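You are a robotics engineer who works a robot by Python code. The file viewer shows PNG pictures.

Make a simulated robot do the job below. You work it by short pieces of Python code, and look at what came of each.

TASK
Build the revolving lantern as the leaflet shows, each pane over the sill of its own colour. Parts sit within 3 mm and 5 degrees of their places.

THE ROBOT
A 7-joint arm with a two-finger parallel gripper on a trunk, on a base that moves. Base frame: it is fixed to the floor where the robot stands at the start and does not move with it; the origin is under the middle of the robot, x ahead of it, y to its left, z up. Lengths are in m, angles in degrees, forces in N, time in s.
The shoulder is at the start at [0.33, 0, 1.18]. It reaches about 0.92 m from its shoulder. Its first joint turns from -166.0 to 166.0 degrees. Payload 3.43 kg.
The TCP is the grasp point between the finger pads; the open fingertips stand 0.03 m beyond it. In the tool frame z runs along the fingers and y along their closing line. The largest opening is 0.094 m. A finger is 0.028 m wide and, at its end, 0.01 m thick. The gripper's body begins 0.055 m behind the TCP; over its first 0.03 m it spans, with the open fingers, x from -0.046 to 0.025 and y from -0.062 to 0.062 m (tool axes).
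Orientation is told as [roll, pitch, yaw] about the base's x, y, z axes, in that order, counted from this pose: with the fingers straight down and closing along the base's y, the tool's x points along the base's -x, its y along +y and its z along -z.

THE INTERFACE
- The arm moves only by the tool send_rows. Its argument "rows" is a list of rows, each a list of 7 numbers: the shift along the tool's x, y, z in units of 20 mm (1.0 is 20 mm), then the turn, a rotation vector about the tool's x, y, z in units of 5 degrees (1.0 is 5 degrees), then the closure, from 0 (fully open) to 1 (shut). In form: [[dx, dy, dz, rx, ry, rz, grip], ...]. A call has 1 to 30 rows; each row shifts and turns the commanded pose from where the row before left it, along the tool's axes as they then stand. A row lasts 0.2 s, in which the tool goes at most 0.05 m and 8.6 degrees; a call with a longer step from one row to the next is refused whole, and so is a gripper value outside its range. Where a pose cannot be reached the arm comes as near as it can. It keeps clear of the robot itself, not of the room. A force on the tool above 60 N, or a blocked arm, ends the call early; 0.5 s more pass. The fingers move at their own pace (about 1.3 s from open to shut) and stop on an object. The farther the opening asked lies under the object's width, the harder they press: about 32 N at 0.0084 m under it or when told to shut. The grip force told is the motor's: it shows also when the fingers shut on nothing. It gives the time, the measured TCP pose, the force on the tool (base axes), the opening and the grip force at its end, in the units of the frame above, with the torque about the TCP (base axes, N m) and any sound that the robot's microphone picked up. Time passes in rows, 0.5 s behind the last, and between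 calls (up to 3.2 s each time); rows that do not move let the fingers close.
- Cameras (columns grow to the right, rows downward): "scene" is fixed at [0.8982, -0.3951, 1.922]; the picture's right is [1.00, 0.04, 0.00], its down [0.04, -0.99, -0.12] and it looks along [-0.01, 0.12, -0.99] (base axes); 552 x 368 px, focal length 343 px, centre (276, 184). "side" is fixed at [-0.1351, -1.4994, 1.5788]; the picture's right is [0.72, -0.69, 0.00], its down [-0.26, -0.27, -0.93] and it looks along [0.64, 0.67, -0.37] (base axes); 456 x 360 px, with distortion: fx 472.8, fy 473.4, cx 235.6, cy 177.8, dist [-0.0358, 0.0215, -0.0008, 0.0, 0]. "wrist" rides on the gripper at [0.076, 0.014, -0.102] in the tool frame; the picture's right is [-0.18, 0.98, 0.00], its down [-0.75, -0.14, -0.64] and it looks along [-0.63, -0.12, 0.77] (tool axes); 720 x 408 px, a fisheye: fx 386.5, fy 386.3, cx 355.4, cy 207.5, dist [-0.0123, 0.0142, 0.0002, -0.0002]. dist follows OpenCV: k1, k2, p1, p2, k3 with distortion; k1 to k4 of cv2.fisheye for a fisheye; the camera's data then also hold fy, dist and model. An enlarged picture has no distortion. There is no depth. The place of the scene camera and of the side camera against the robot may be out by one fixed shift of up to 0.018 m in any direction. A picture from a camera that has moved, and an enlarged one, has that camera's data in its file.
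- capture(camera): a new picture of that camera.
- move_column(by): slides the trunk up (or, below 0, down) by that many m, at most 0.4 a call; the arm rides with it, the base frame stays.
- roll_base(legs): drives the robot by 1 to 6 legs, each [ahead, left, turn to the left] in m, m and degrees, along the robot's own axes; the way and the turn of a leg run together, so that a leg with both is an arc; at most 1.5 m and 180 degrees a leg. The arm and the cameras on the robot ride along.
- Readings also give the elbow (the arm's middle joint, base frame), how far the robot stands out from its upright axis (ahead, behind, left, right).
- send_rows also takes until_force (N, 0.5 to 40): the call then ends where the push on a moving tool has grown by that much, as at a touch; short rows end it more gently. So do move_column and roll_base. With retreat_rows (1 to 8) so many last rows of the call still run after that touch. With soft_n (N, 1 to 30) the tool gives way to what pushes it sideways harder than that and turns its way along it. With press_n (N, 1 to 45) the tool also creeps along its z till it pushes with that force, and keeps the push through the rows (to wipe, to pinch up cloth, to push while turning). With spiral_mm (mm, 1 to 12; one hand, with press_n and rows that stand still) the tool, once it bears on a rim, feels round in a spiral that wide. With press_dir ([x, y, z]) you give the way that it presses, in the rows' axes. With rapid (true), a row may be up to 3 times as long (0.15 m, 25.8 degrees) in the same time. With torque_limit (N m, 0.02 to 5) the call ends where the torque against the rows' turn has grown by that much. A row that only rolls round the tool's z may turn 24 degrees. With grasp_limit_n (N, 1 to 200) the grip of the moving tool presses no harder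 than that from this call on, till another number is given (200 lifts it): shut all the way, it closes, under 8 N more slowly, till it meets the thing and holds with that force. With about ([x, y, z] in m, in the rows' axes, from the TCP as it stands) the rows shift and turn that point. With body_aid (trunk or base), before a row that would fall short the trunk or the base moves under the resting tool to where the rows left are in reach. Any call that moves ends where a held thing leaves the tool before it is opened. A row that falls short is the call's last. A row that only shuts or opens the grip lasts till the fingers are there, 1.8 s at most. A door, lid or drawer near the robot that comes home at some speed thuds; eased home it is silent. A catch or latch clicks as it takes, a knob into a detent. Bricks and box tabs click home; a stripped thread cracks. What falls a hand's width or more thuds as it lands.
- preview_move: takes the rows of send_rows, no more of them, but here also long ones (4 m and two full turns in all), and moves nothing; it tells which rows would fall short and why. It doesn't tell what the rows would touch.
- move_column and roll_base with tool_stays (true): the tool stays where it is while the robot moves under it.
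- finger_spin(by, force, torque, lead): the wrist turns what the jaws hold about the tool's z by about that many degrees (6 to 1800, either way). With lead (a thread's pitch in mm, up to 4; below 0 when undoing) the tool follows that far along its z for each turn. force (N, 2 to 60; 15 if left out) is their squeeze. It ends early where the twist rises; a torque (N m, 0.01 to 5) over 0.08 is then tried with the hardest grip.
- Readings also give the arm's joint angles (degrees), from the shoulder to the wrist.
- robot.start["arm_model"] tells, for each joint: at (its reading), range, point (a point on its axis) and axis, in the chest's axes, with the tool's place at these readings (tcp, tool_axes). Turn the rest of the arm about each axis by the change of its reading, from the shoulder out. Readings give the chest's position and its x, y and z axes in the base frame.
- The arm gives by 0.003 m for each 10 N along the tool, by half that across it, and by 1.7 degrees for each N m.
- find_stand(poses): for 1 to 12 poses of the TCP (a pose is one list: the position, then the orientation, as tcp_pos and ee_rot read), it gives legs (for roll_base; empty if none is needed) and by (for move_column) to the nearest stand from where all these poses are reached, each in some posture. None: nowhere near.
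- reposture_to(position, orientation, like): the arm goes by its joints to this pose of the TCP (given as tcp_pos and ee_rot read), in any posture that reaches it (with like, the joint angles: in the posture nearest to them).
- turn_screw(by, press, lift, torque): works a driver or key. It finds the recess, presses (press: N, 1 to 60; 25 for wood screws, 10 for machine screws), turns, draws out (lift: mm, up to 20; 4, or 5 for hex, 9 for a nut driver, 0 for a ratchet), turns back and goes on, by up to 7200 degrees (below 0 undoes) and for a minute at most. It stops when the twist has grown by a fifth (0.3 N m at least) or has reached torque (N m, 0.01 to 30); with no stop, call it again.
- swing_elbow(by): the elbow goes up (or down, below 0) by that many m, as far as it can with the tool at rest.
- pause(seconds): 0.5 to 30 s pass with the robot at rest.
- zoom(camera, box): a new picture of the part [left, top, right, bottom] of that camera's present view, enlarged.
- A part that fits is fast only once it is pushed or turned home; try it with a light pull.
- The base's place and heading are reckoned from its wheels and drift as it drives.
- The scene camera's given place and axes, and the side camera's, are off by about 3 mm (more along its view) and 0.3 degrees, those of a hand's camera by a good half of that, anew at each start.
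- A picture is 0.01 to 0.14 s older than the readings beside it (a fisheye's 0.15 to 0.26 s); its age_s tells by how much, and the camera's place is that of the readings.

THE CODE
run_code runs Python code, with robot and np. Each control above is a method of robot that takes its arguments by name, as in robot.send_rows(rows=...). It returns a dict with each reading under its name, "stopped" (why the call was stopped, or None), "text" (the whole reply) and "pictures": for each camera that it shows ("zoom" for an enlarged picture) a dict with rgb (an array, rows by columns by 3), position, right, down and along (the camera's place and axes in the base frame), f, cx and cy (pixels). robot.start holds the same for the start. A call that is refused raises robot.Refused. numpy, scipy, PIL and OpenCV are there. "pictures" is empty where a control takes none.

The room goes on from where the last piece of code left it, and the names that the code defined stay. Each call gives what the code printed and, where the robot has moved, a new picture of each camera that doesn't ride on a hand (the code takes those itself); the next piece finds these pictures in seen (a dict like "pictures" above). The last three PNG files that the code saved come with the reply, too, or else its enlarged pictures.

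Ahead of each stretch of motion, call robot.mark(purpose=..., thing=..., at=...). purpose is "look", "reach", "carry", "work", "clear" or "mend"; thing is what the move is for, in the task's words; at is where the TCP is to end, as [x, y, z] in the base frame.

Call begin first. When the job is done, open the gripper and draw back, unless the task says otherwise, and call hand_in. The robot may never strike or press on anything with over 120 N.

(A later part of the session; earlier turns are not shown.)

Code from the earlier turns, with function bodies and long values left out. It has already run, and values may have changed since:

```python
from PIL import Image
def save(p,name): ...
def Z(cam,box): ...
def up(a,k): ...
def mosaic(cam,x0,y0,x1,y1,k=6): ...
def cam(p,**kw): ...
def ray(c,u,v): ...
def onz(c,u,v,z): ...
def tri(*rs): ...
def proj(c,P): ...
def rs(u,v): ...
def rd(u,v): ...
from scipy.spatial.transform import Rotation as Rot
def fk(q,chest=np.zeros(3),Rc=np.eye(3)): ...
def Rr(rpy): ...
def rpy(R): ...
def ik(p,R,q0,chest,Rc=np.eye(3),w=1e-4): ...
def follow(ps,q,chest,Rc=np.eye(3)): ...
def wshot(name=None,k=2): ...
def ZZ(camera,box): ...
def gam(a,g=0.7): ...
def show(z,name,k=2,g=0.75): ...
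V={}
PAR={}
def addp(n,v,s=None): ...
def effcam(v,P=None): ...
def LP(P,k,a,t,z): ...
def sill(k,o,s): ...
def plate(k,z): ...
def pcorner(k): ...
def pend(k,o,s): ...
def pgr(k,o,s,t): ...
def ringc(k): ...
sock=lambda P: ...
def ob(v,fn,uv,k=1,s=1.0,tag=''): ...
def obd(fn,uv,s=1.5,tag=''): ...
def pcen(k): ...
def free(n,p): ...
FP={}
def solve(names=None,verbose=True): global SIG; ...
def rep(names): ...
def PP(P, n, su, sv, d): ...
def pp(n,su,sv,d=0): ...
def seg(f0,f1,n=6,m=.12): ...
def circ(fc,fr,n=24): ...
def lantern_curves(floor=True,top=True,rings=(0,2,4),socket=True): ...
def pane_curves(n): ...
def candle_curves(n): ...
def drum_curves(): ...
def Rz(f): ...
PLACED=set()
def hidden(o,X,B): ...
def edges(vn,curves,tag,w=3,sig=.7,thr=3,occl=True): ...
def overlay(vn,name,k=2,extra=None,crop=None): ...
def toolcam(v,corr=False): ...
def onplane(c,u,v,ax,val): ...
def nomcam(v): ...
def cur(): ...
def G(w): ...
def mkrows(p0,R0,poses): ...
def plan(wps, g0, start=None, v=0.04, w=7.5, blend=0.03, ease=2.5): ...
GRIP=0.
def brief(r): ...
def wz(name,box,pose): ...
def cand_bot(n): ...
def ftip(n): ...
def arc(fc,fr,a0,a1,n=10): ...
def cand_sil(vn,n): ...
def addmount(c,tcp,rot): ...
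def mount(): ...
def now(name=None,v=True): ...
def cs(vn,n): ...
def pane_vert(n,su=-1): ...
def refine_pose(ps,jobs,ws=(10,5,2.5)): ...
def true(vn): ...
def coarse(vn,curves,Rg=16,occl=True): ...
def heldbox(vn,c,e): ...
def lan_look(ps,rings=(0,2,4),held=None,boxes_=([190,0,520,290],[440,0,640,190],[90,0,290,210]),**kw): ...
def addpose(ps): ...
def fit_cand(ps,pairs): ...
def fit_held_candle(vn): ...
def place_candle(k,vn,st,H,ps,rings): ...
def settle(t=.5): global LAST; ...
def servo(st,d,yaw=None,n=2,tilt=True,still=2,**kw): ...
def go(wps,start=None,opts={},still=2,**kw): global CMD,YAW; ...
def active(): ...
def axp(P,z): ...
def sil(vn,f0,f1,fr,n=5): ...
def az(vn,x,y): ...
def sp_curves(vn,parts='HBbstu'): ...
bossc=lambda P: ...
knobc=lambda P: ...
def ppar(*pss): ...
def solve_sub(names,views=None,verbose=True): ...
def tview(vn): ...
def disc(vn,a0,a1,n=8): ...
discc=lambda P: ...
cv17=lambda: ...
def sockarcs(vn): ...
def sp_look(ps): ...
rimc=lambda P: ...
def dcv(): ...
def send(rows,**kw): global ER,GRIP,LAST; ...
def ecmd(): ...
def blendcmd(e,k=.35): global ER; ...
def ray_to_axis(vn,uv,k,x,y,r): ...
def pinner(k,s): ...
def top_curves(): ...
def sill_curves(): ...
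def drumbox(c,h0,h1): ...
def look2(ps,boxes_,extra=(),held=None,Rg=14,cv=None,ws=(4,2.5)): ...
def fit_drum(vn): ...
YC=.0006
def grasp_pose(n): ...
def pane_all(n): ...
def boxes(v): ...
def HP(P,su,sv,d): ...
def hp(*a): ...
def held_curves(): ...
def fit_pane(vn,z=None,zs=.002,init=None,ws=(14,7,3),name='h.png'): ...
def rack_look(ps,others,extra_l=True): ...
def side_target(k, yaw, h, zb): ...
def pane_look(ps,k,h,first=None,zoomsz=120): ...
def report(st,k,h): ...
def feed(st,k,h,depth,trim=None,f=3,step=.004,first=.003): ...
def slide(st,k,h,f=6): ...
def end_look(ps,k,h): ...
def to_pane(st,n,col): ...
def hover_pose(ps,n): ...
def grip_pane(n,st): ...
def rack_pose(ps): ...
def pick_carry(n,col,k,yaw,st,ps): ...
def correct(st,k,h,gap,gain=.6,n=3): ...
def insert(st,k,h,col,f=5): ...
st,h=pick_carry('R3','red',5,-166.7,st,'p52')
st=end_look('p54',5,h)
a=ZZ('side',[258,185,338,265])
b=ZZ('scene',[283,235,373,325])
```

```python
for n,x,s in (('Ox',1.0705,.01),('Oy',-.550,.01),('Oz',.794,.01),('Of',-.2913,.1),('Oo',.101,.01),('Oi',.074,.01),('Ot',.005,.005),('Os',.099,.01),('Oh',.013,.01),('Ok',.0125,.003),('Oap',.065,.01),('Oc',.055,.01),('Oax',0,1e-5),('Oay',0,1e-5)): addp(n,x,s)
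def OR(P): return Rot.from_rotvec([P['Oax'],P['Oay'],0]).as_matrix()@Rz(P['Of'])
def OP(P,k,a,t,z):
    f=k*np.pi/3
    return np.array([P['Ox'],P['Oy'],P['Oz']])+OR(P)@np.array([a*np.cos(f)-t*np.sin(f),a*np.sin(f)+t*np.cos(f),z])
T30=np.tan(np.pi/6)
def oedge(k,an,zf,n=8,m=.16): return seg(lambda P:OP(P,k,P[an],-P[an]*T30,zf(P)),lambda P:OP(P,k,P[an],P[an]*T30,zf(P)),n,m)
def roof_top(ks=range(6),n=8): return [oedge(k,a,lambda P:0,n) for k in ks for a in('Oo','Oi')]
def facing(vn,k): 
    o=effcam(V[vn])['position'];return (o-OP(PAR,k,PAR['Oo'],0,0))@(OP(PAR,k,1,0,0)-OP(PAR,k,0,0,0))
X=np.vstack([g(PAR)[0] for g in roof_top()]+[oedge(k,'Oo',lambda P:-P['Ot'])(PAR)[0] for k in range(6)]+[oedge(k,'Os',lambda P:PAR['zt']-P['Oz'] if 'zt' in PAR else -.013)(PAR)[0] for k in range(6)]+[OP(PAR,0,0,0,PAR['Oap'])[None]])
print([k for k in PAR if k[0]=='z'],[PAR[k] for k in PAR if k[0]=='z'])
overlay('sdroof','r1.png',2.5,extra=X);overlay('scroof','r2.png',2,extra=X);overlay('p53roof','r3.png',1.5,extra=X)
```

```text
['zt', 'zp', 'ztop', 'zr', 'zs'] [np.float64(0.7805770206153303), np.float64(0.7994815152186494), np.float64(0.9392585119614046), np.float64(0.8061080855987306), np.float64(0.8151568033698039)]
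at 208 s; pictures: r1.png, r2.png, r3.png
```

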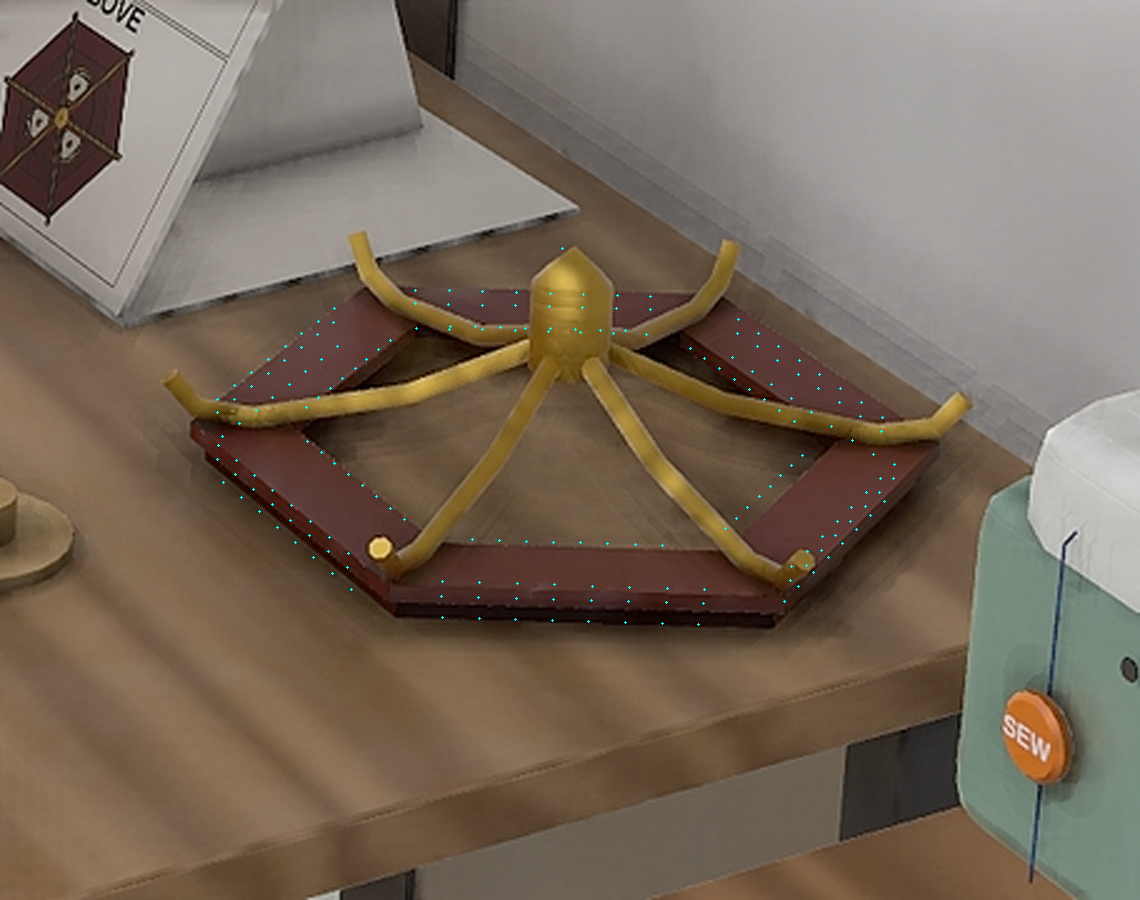

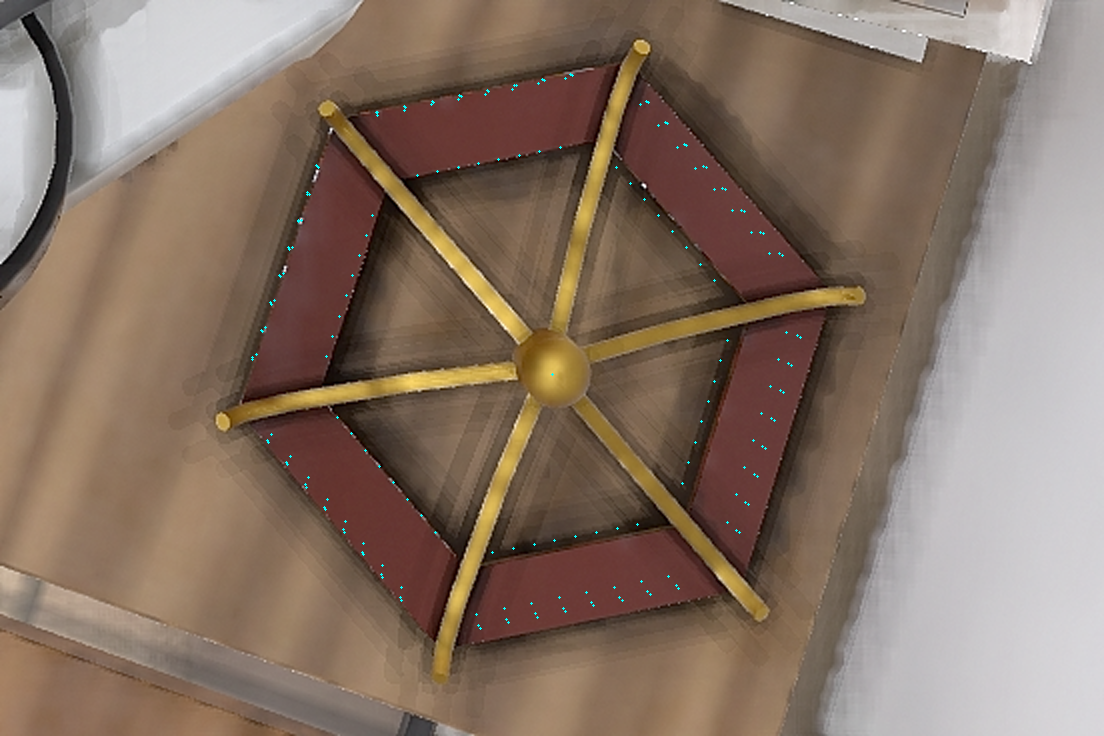

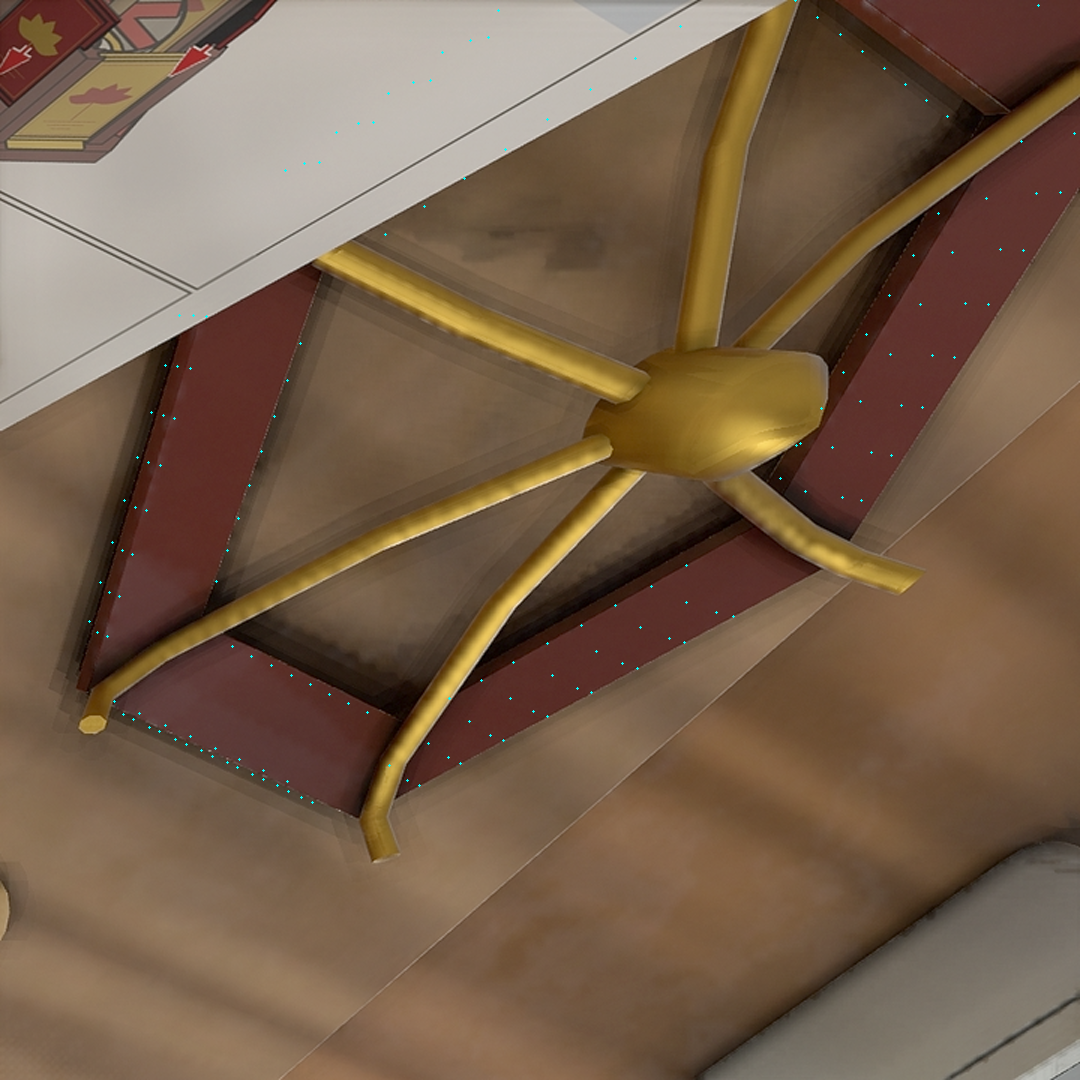

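```python
addp('Ox',1.0728,.01);addp('Oy',-.5492,.01);addp('Oo',.1035,.01);addp('Oi',.076,.01);addp('Ot',.006,.003);addp('Os',.0995,.01)
zb=lambda P:P['zt']-P['Oz']
def part(g,sl): return lambda P:tuple(a[sl] for a in g(P))
z0=lambda P:0;zt_=lambda P:-P['Ot']
J={'scroof':[oedge(k,'Oo',z0) for k in range(6)]+[oedge(k,'Oi',z0) for k in(2,3)],
 'sdroof':[oedge(k,'Oo',z0) for k in(0,2)]+[oedge(k,'Oi',z0,m=.25) for k in(3,4,5)]+[oedge(4,'Oo',zt_),oedge(4,'Os',zb),oedge(3,'Os',zb),oedge(4,'Oo',z0)],
 'p53roof':[oedge(k,'Oo',z0) for k in(3,4,5)]+[oedge(3,'Oi',z0,m=.25),part(oedge(2,'Oi',z0),slice(3,8)),part(oedge(2,'Oo',zt_),slice(3,8))],
 'p54roof':[oedge(3,'Oo',z0),oedge(3,'Oi',z0,m=.25),part(oedge(2,'Oi',z0),slice(2,7)),part(oedge(2,'Oo',zt_),slice(3,8)),part(oedge(2,'Oo',z0),slice(3,8)),part(oedge(2,'Os',zb),slice(3,8))]}
ON=['Ox','Oy','Oz','Of','Oo','Oi','Ot','Os']
for w_,vs in((5,['scroof']),(3,list(J)),(2.5,list(J)),(2,list(J))):
    for vn in vs: edges(vn,J[vn],'O',w=w_*(2 if vn[0]=='p' else 1),sig=.7 if vn[0]!='p' else 1.5,occl=False,thr=1.5)
    solve_sub(ON if len(vs)>1 else['Ox','Oy','Of','Oo','Oi'],vs);rep(ON)
X=np.vstack([g(PAR)[0] for g in roof_top()]+[OP(PAR,0,0,0,PAR['Oap'])[None]])
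overlay('sdroof','r1.png',2.5,extra=X[-1:]);overlay('p54roof','r2.png',1.5,extra=X);overlay('p53roof','r3.png',1.5,extra=X)
```

```text
rms 0.9577905982871687
{'Ox': ((1.0738), (0.0001)), 'Oy': ((-0.5511), (0.0001)), 'Oz': (0.794, 0), 'Of': ((-0.294), (0.0029)), 'Oo': ((0.1044), (0.0001)), 'Oi': ((0.0756), (0.0002)), 'Ot': (0.006, 0), 'Os': (0.0995, 0)}
rms 0.7829976305499587
{'Ox': ((1.0742), (0.0001)), 'Oy': ((-0.5516), (0.0001)), 'Oz': ((0.7927), (0.0001)), 'Of': ((-0.2892), (0.002)), 'Oo': ((0.1043), (0.0001)), 'Oi': ((0.0759), (0.0001)), 'Ot': ((0.0055), (0.0002)), 'Os': ((0.1007), (0.0002))}
rms 0.6090247209268339
{'Ox': ((1.0744), (0.0001)), 'Oy': ((-0.5516), (0.0001)), 'Oz': ((0.7927), (0.0001)), 'Of': ((-0.2888), (0.002)), 'Oo': ((0.1042), (0.0001)), 'Oi': ((0.0761), (0.0001)), 'Ot': ((0.0056), (0.0002)), 'Os': ((0.1008), (0.0002))}
rms 0.5512574467661671
{'Ox': ((1.0744), (0.0001)), 'Oy': ((-0.5516), (0.0001)), 'Oz': ((0.7927), (0.0001)), 'Of': ((-0.2896), (0.0019)), 'Oo': ((0.1041), (0.0001)), 'Oi': ((0.0761), (0.0001)), 'Ot': ((0.0056), (0.0002)), 'Os': ((0.1008), (0.0002))}
at 208 s; pictures: r1.png, r2.png, r3.png
```

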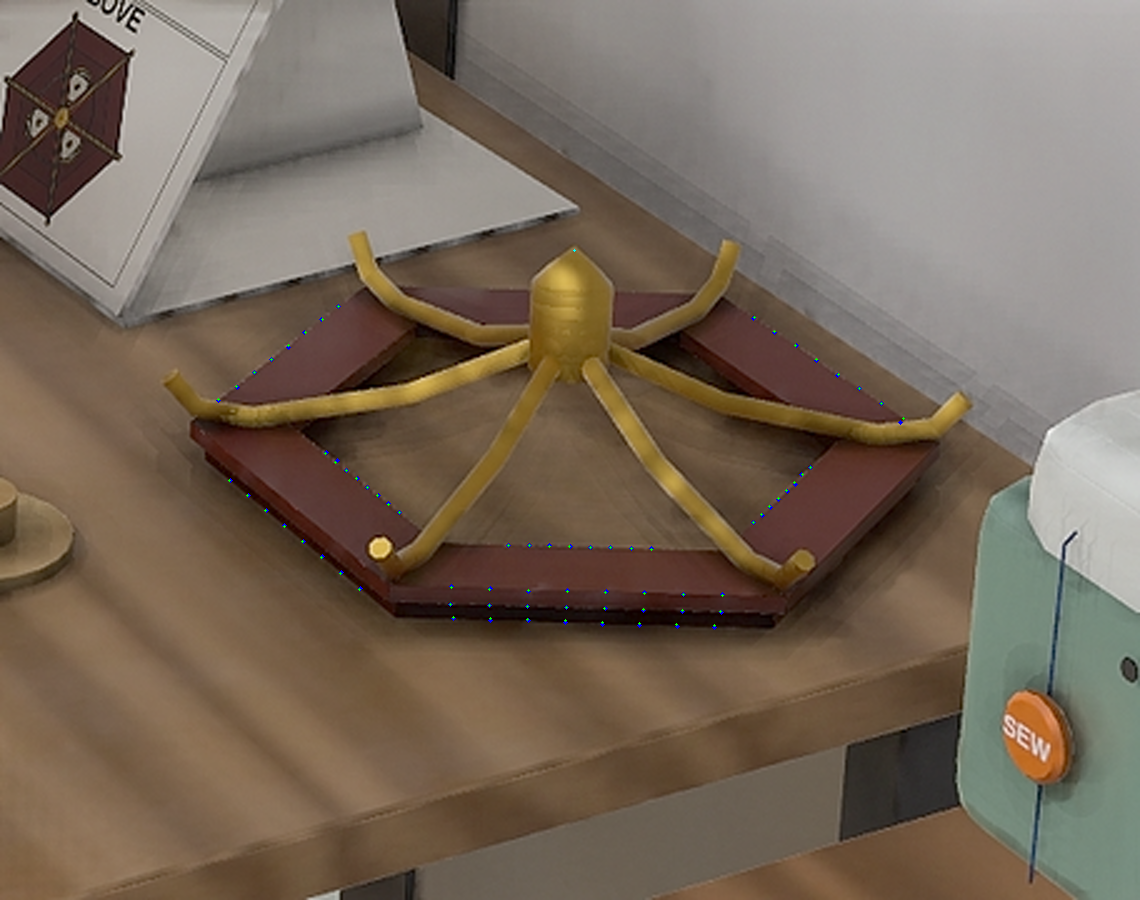

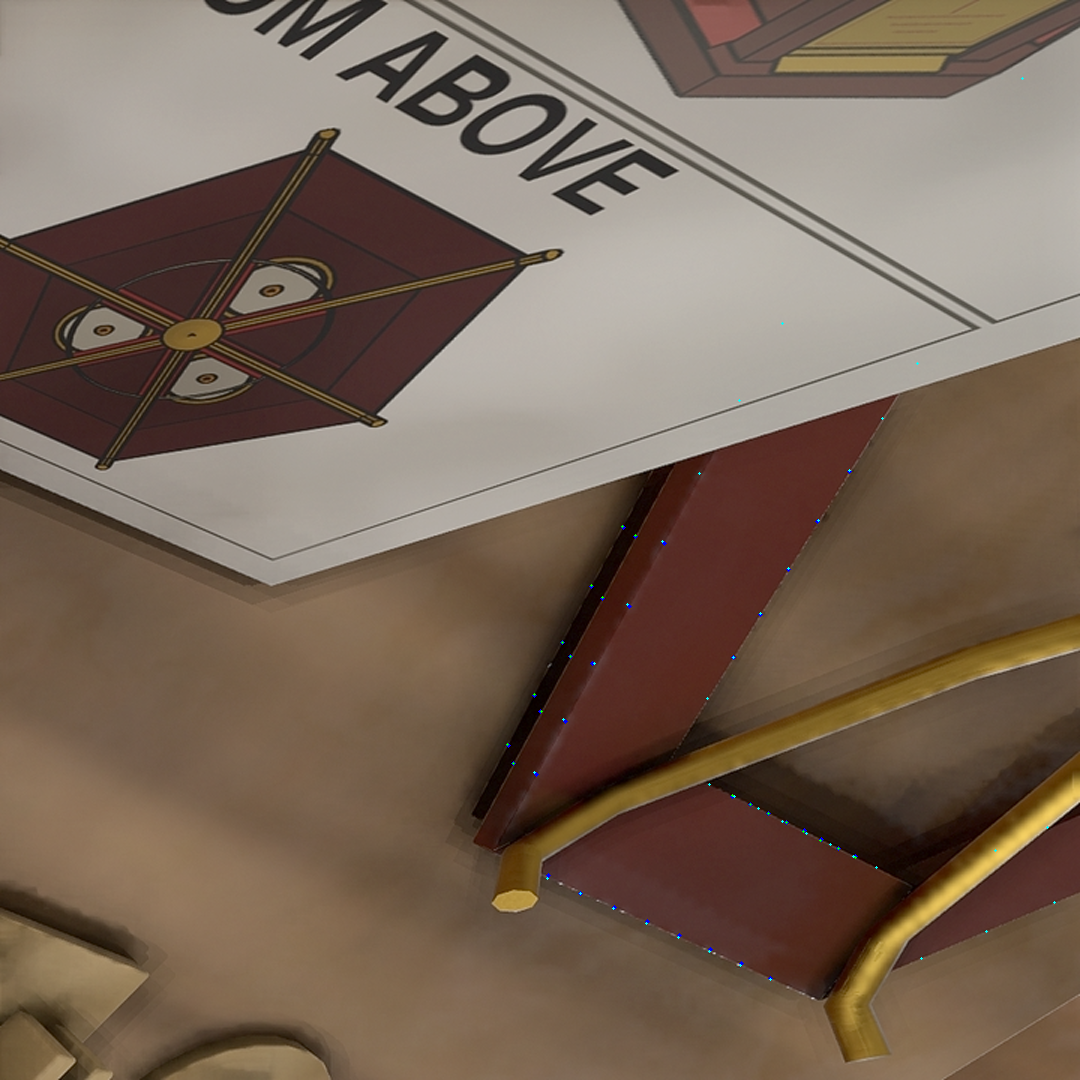

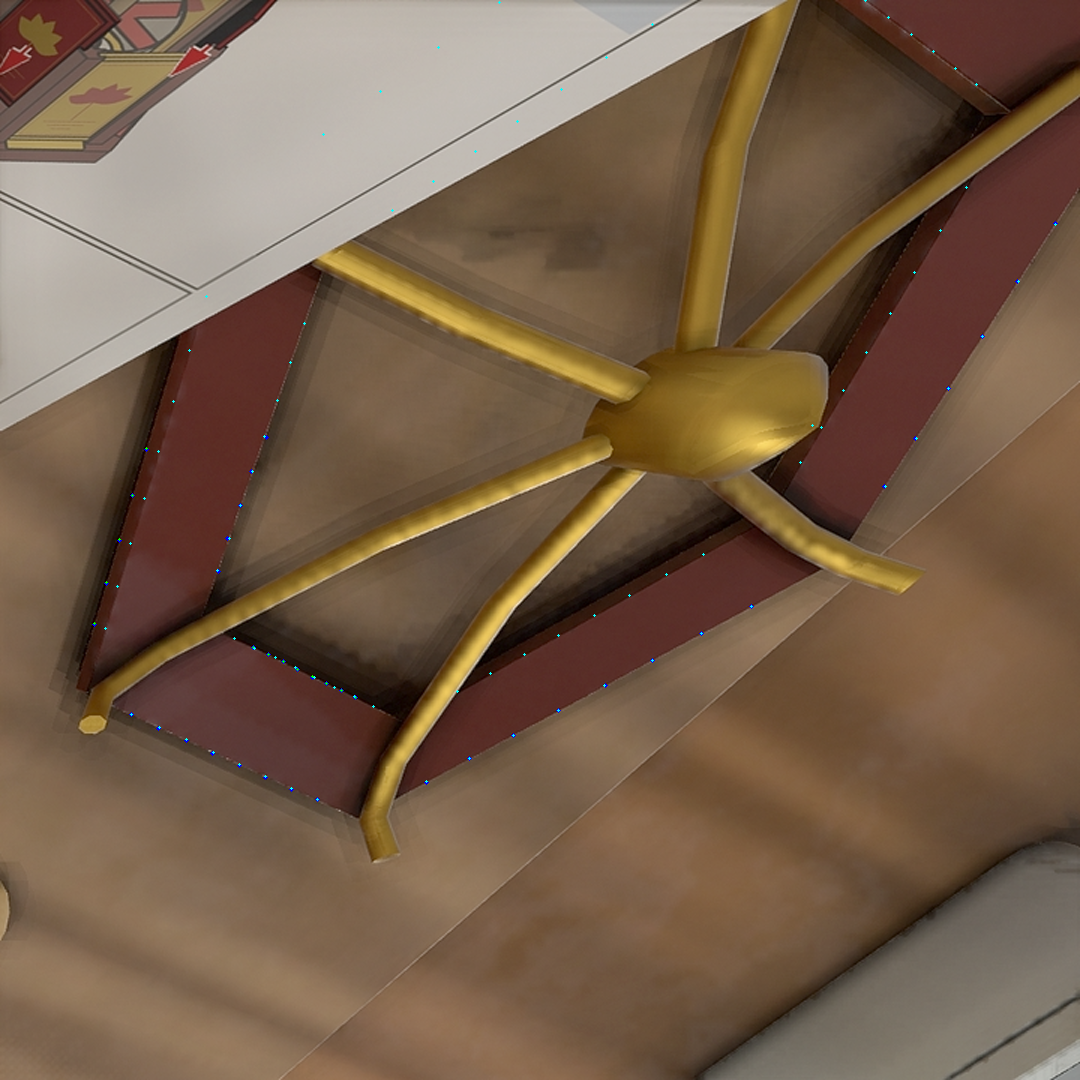

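```python
def ray(vn,uv,k=1):
    c=effcam(V[vn]);u,v=(np.array(uv,float)+.5)/k-.5;d=c['along']+c['right']*(u-c['cx'])/c['f']+c['down']*(v-c['cy'])/c['f'];return c['position'],d/np.linalg.norm(d)
def onaxisplane(uv):
    o,d=ray('sdroof',uv,2.5);C=np.array([PAR['Ox'],PAR['Oy'],0]);nn=C-o;nn[2]=0;nn/=np.linalg.norm(nn);p=o+d*((C-o)@nn)/(d@nn);return round((p-C)@np.array([nn[1],-nn[0],0]),4),round(p[2],4)
for nm,uv in(('apex',(574,247)),('shL',(531,285)),('shR',(613,287)),('ribtopL',(529,339)),('ribtopR',(612,344)),('botL',(529,366)),('tipL',(172,372))): print(nm,onaxisplane(uv))
V['sdw']=ZZ('side',[305,55,385,135]);V['scw']=ZZ('scene',[392,292,482,368]);V['scl']=ZZ('scene',[310,195,400,255]);V['sdl']=ZZ('side',[235,130,315,220])
ims=[np.array(Image.fromarray(gam(V[n]['rgb'],.7))) for n in('sdw','scw','sdl','scl')]
cv_=np.zeros((2*368,456+552,3),np.uint8);cv_[:360,:456]=ims[0];cv_[:368,456:]=ims[1];cv_[368:728,:456]=ims[2];cv_[368:,456:]=ims[3];Image.fromarray(cv_).save('r1.png')
print({k:FP[k](PAR) for k in FP if 'leaf' in k or 'wall' in k or 'tab' in k})
```

```text
apex (np.float64(0.0001), np.float64(0.8586))
shL (np.float64(-0.0128), np.float64(0.8443))
shR (np.float64(0.0131), np.float64(0.8455))
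ribtopL (np.float64(-0.0125), np.float64(0.8252))
ribtopR (np.float64(0.0139), np.float64(0.8254))
botL (np.float64(-0.012), np.float64(0.8156))
tipL (np.float64(-0.1265), np.float64(0.8046))
{}
at 208 s; pictures: r1.png
```

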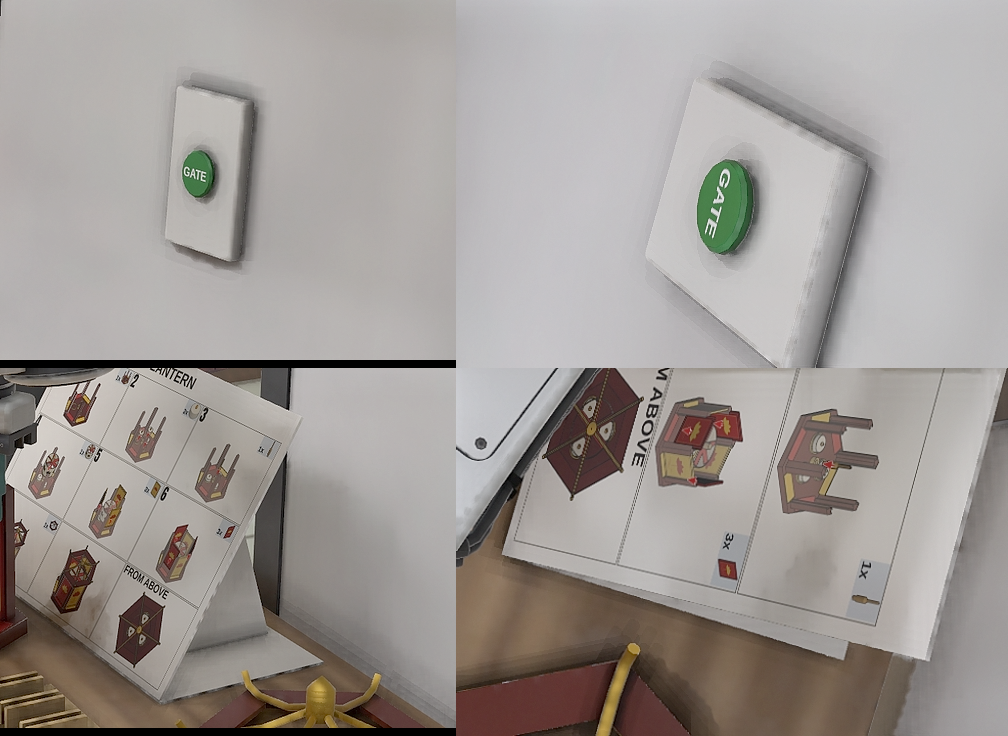

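```python
def tri(*rs):
    A=0;b=0
    for o,d in rs: M=np.eye(3)-np.outer(d,d);A=A+M;b=b+M@o
    p=np.linalg.solve(A,b);return p,[round(np.linalg.norm(np.cross(p-o,d)),4) for o,d in rs]
Nn=np.array([np.cos(-.2913),np.sin(-.2913),0]);Ss=np.array([-Nn[1],Nn[0],0])
for nm,rs in (('button',[ray('sdw',(195,175)),ray('scw',(722-456,206))]),('leaf top',[ray('sdl',(301,415-368)),ray('scl',(928-456,660-368))]),('leaf bot',[ray('sdl',(159,699-368)),ray('scl',(503-456,555-368))])):
    p,e=tri(*rs);print(nm,p,e,'n',p@Nn,'s',p@Ss)
C=np.array([PAR['Ox'],PAR['Oy'],0]);print('roof',C@Nn,C@Ss)
print(robot.start['arm_model'])
e0=ecmd();print(st,e0)
rows,S=plan([(st[0][0],st[0][1],1.005,e0,G(.022)),(1.0,-.40,1.005,-166.6,G(.04)),(PAR['Ox'],PAR['Oy'],.99,-166.6,G(.046)),(PAR['Ox'],PAR['Oy'],.861,-166.6,G(.046))],GRIP,(st[0],e0),blend=[.025,.08,.04])
print(len(rows));print(robot.preview_move(rows=rows)['text'])
```

```text
button [ 1.2149 -0.583   1.2487] [np.float64(0.0007), np.float64(0.0007)] n 1.3312028374141174 s -0.20953832243303286
leaf top [ 1.1888 -0.4209  1.0457] [np.float64(0.0006), np.float64(0.0006)] n 1.2596084063264295 s -0.06174899543749912
leaf bot [ 1.0433 -0.3836  0.7852] [np.float64(0.0005), np.float64(0.0005)] n 1.1094950304064035 s -0.06777428882731366
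roof 1.1875461982741942 -0.21975596574120315
{'at': [31.28, 93.95, -63.92, 116.36, -74.03, 111.22, -91.02], 'range': [[-164.0, 164.0], [-66.0, 124.0], [-147.0, 147.0], [2.0, 147.0], [-164.0, 164.0], [-115.0, 115.0], [-172.0, 172.0]], 'point': [[-0.0003, 0.0, 0.1003], [-0.0002, 0.0, 0.0003], [0.0946, -0.0577, 0.008], [0.3326, -0.1628, 0.0423], [0.3703, -0.0691, 0.0901], [0.3093, 0.1405, 0.1712], [0.3093, 0.1406, 0.1012]], 'axis': [[0.0002, 0.0, -1.0], [-0.5193, -0.8546, -0.0001], [0.8526, -0.518, 0.069], [-0.2813, -0.3437, 0.896], [0.0161, 0.9319, 0.3625], [-0.9998, 0.0174, -0.0003], [0.0003, 0.0005, -1.0]], 'slides': [False, False, False, False, False, False, False], 'tcp': [0.3093, 0.1406, -0.0338], 'tool_axes': [[-1.0, -0.0005, -0.0003], [-0.0005, 1.0, 0.0005], [0.0003, 0.0005, -1.0]]}
(array([ 1.009 , -0.1705,  0.9455]), array([   0.0282,   -0.0753, -166.4077])) [   0.013    -0.1565 -166.4572]
17
every row is in reach
at 208 s; pictures: scene, side
```

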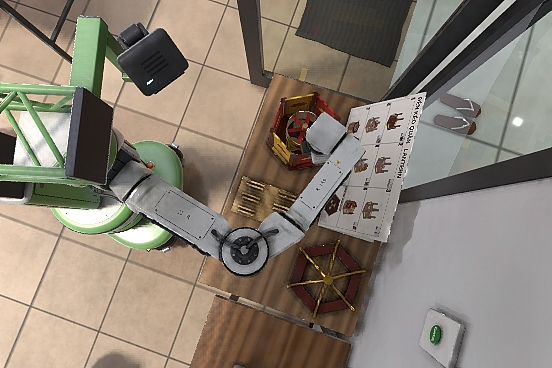

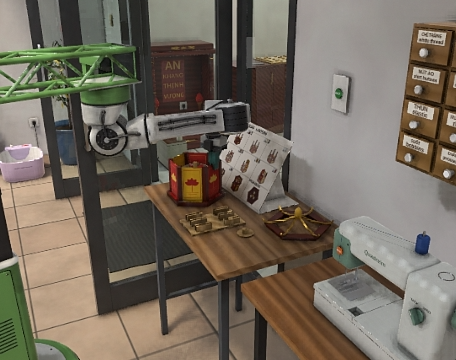

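```python
PLACED.add(5);blendcmd(st[1])
robot.mark(purpose='clear',thing='red pane',at=[st[0][0],st[0][1],1.0])
send([[0,0,0,0,0,0,G(.022)]])
RY=np.degrees(PAR['Of'])-150
gp=np.array([PAR['Ox'],PAR['Oy'],.8585])-Rr([0,0,RY])@[0,YC,0];print(gp,RY)
robot.mark(purpose='reach',thing='roof',at=list(gp))
e0=ecmd();w1=1.07*Nn-.175*Ss
go([(st[0][0],st[0][1],1.005,e0,G(.022)),(w1[0],w1[1],.985,RY,G(.04)),(gp[0],gp[1],.93,RY,G(.046)),(gp[0],gp[1],.90,RY,G(.046))],start=(st[0],e0),blend=[.025,.07,.025],ease=3)
now('w.png')
wz('p55l',[100,0,360,260],'p55');wz('p55r',[360,0,620,260],'p55');wz('p55c',[260,0,460,200],'p55')
X=np.vstack([g(PAR)[0] for g in roof_top()]+[OP(PAR,0,0,0,PAR['Oap'])[None]])
overlay('p55l','r1.png',1.3,extra=X);overlay('p55r','r2.png',1.3,extra=X)
```

```text
off commanded [ 0.   -0.08  0.05]
tcp [1.0097, -0.1693, 0.9449] [0.0, -0.2, -166.5] F [0.1, 0.1, -0.1] M [0.03, 0.02, -0.04] w 0.0218 0.1 q [35.8, 94.9, -100.1, 91.2, -85.2, 79.9, 40.9] elb [0.8438, -0.4522, 1.2027] ch [0.5207, -0.2625, 1.1805] stop: None
   ['mean force: [-0.14, 0.06, 0.83]', "joints allow a turn about the tool's z of: [130.0, -210.0]"]
[ 1.0743 -0.551   0.8585] -166.59060929768128
tcp [1.0741, -0.5518, 0.8994] [0.0, 0.3, -166.8] F [-0.1, 0.1, -0.4] M [-0.01, -0.01, -0.02] w 0.0449 0.1 q [58.1, 88.3, -101.6, 55.0, -84.7, 79.2, -16.7] elb [0.7473, -0.5573, 1.165] ch [0.5207, -0.2626, 1.1805] stop: None
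   ['mean force: [0.09, -0.09, -0.49]', "joints allow a turn about the tool's z of: [190.0, -150.0]"]
   aim [   1.0743   -0.551     0.9       0.        0.     -166.5906] 18 rows
by cam [ 1.0741 -0.5524  0.9011] [   0.16    0.36 -166.77] read [1.0741, -0.5518, 0.8994] [0.0, 0.3, -166.8]
at 213 s; pictures: scene, side, w.png, r1.png, r2.png
```

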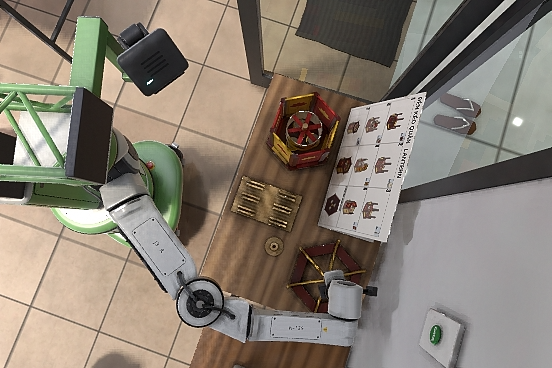

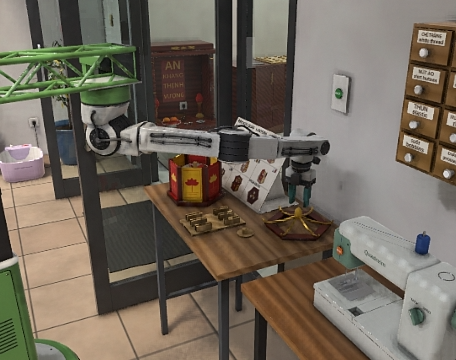

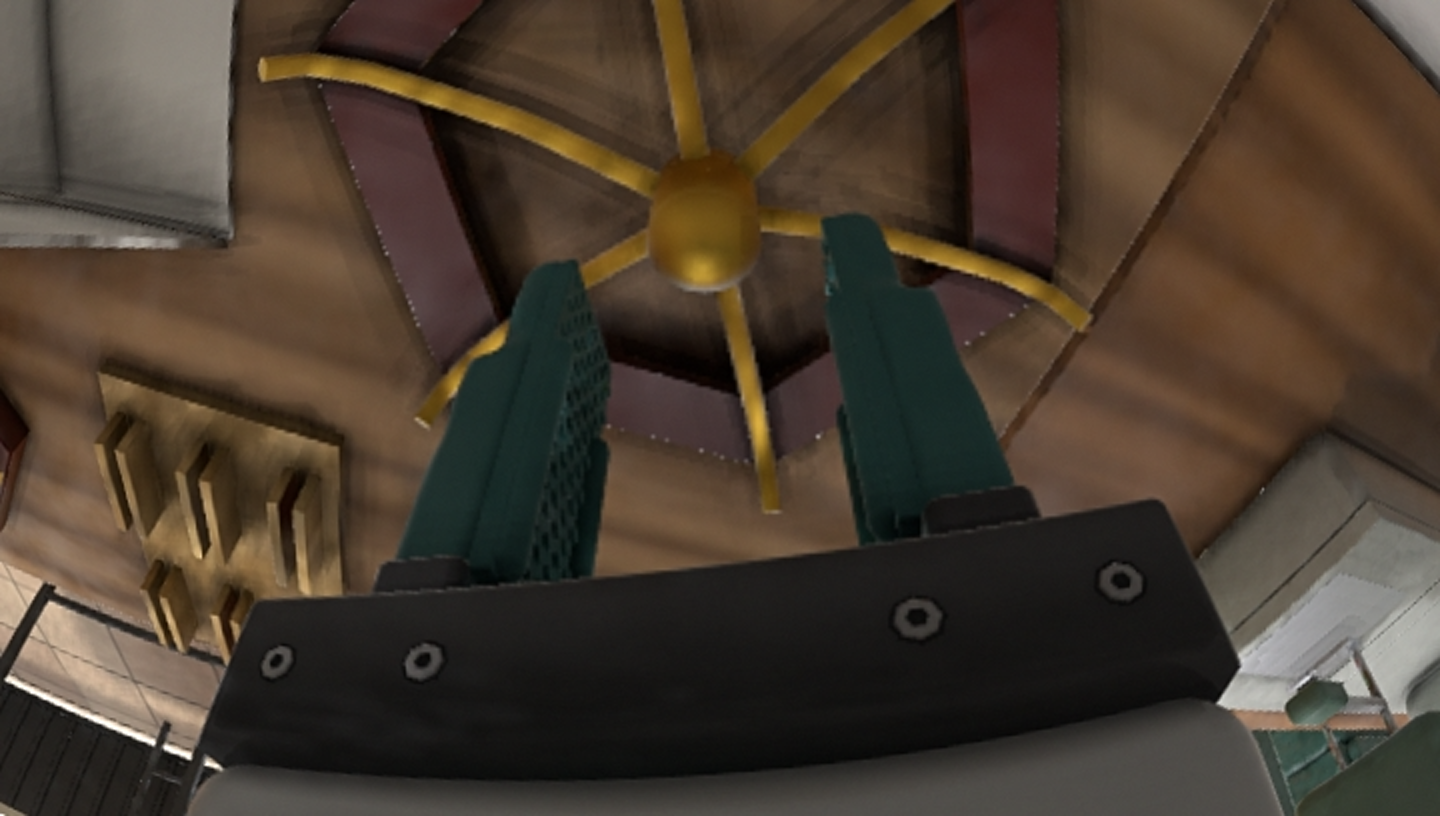

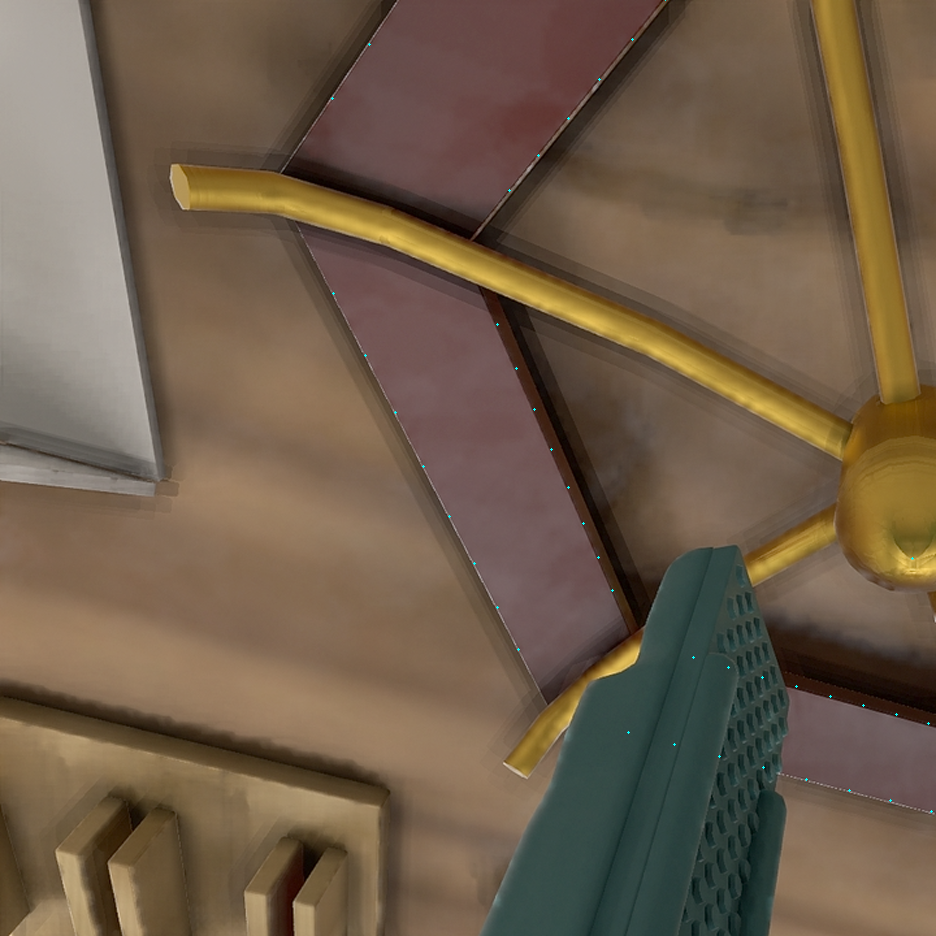

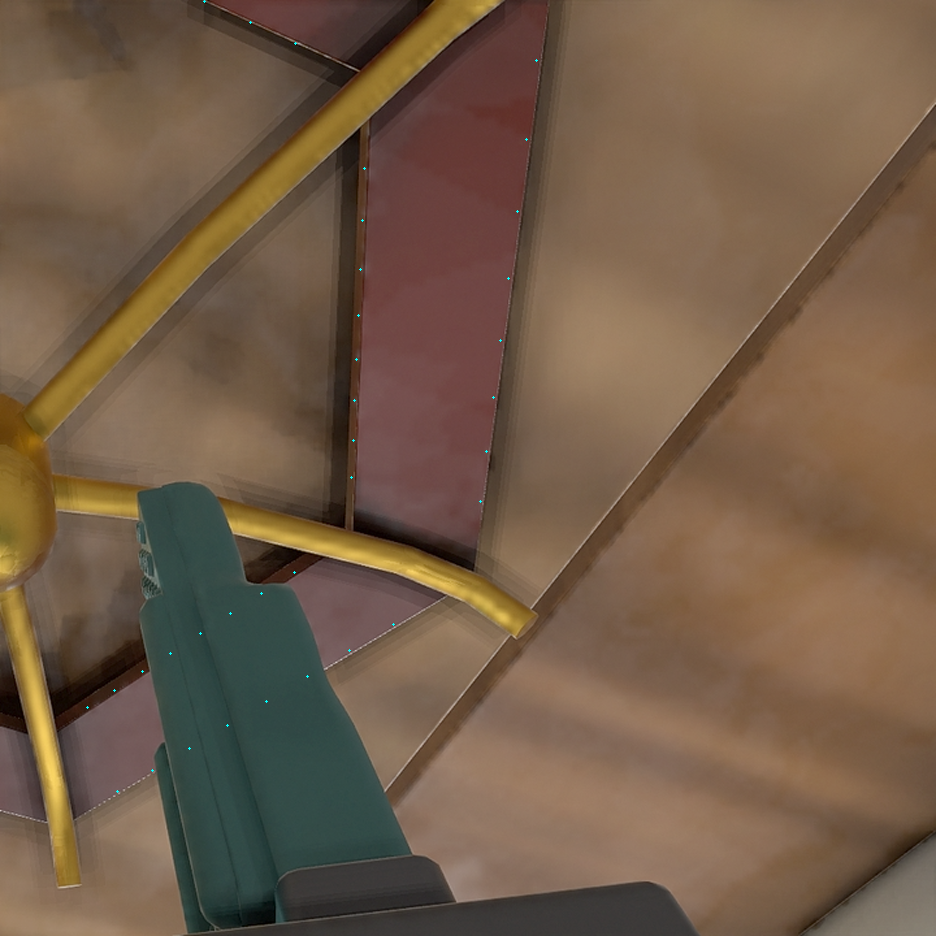

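```python
RT=roof_top(n=10)
for w_ in(5,3):
    for vn in('p55l','p55r'): edges(vn,RT,'O',w=w_,sig=1,thr=1.5)
    solve_sub(ppar('p55')+ON,list(J)+['p55l','p55r'],verbose=w_==3)
rep(ON);st=true('p55l');print(st)
gp=np.array([PAR['Ox'],PAR['Oy'],.8585])-Rr([0,0,RY])@[0,YC,0];print(gp-st[0])
a=ZZ('scene',[258,85,348,175]);b=ZZ('side',[155,140,235,215]);V['scL']=a;V['sdL']=b
X=np.vstack([g(PAR)[0] for g in top_curves()])
overlay('scL','r1.png',2.5,extra=X);overlay('sdL','r2.png',2.5,extra=X);overlay('p55l','r3.png',1.3)
```

```text
rms 0.587539177928562
{'Ox': ((1.0744), (0.0001)), 'Oy': ((-0.5516), (0.0001)), 'Oz': ((0.7927), (0.0001)), 'Of': ((-0.2897), (0.0015)), 'Oo': ((0.1041), (0.0001)), 'Oi': ((0.0761), (0.0001)), 'Ot': ((0.0056), (0.0002)), 'Os': ((0.1008), (0.0002))}
(array([ 1.0745, -0.5517,  0.8998]), array([   0.2497,    0.2488, -166.7766]))
[-0.0002  0.0008 -0.0413]
at 213 s; pictures: r1.png, r2.png, r3.png
```

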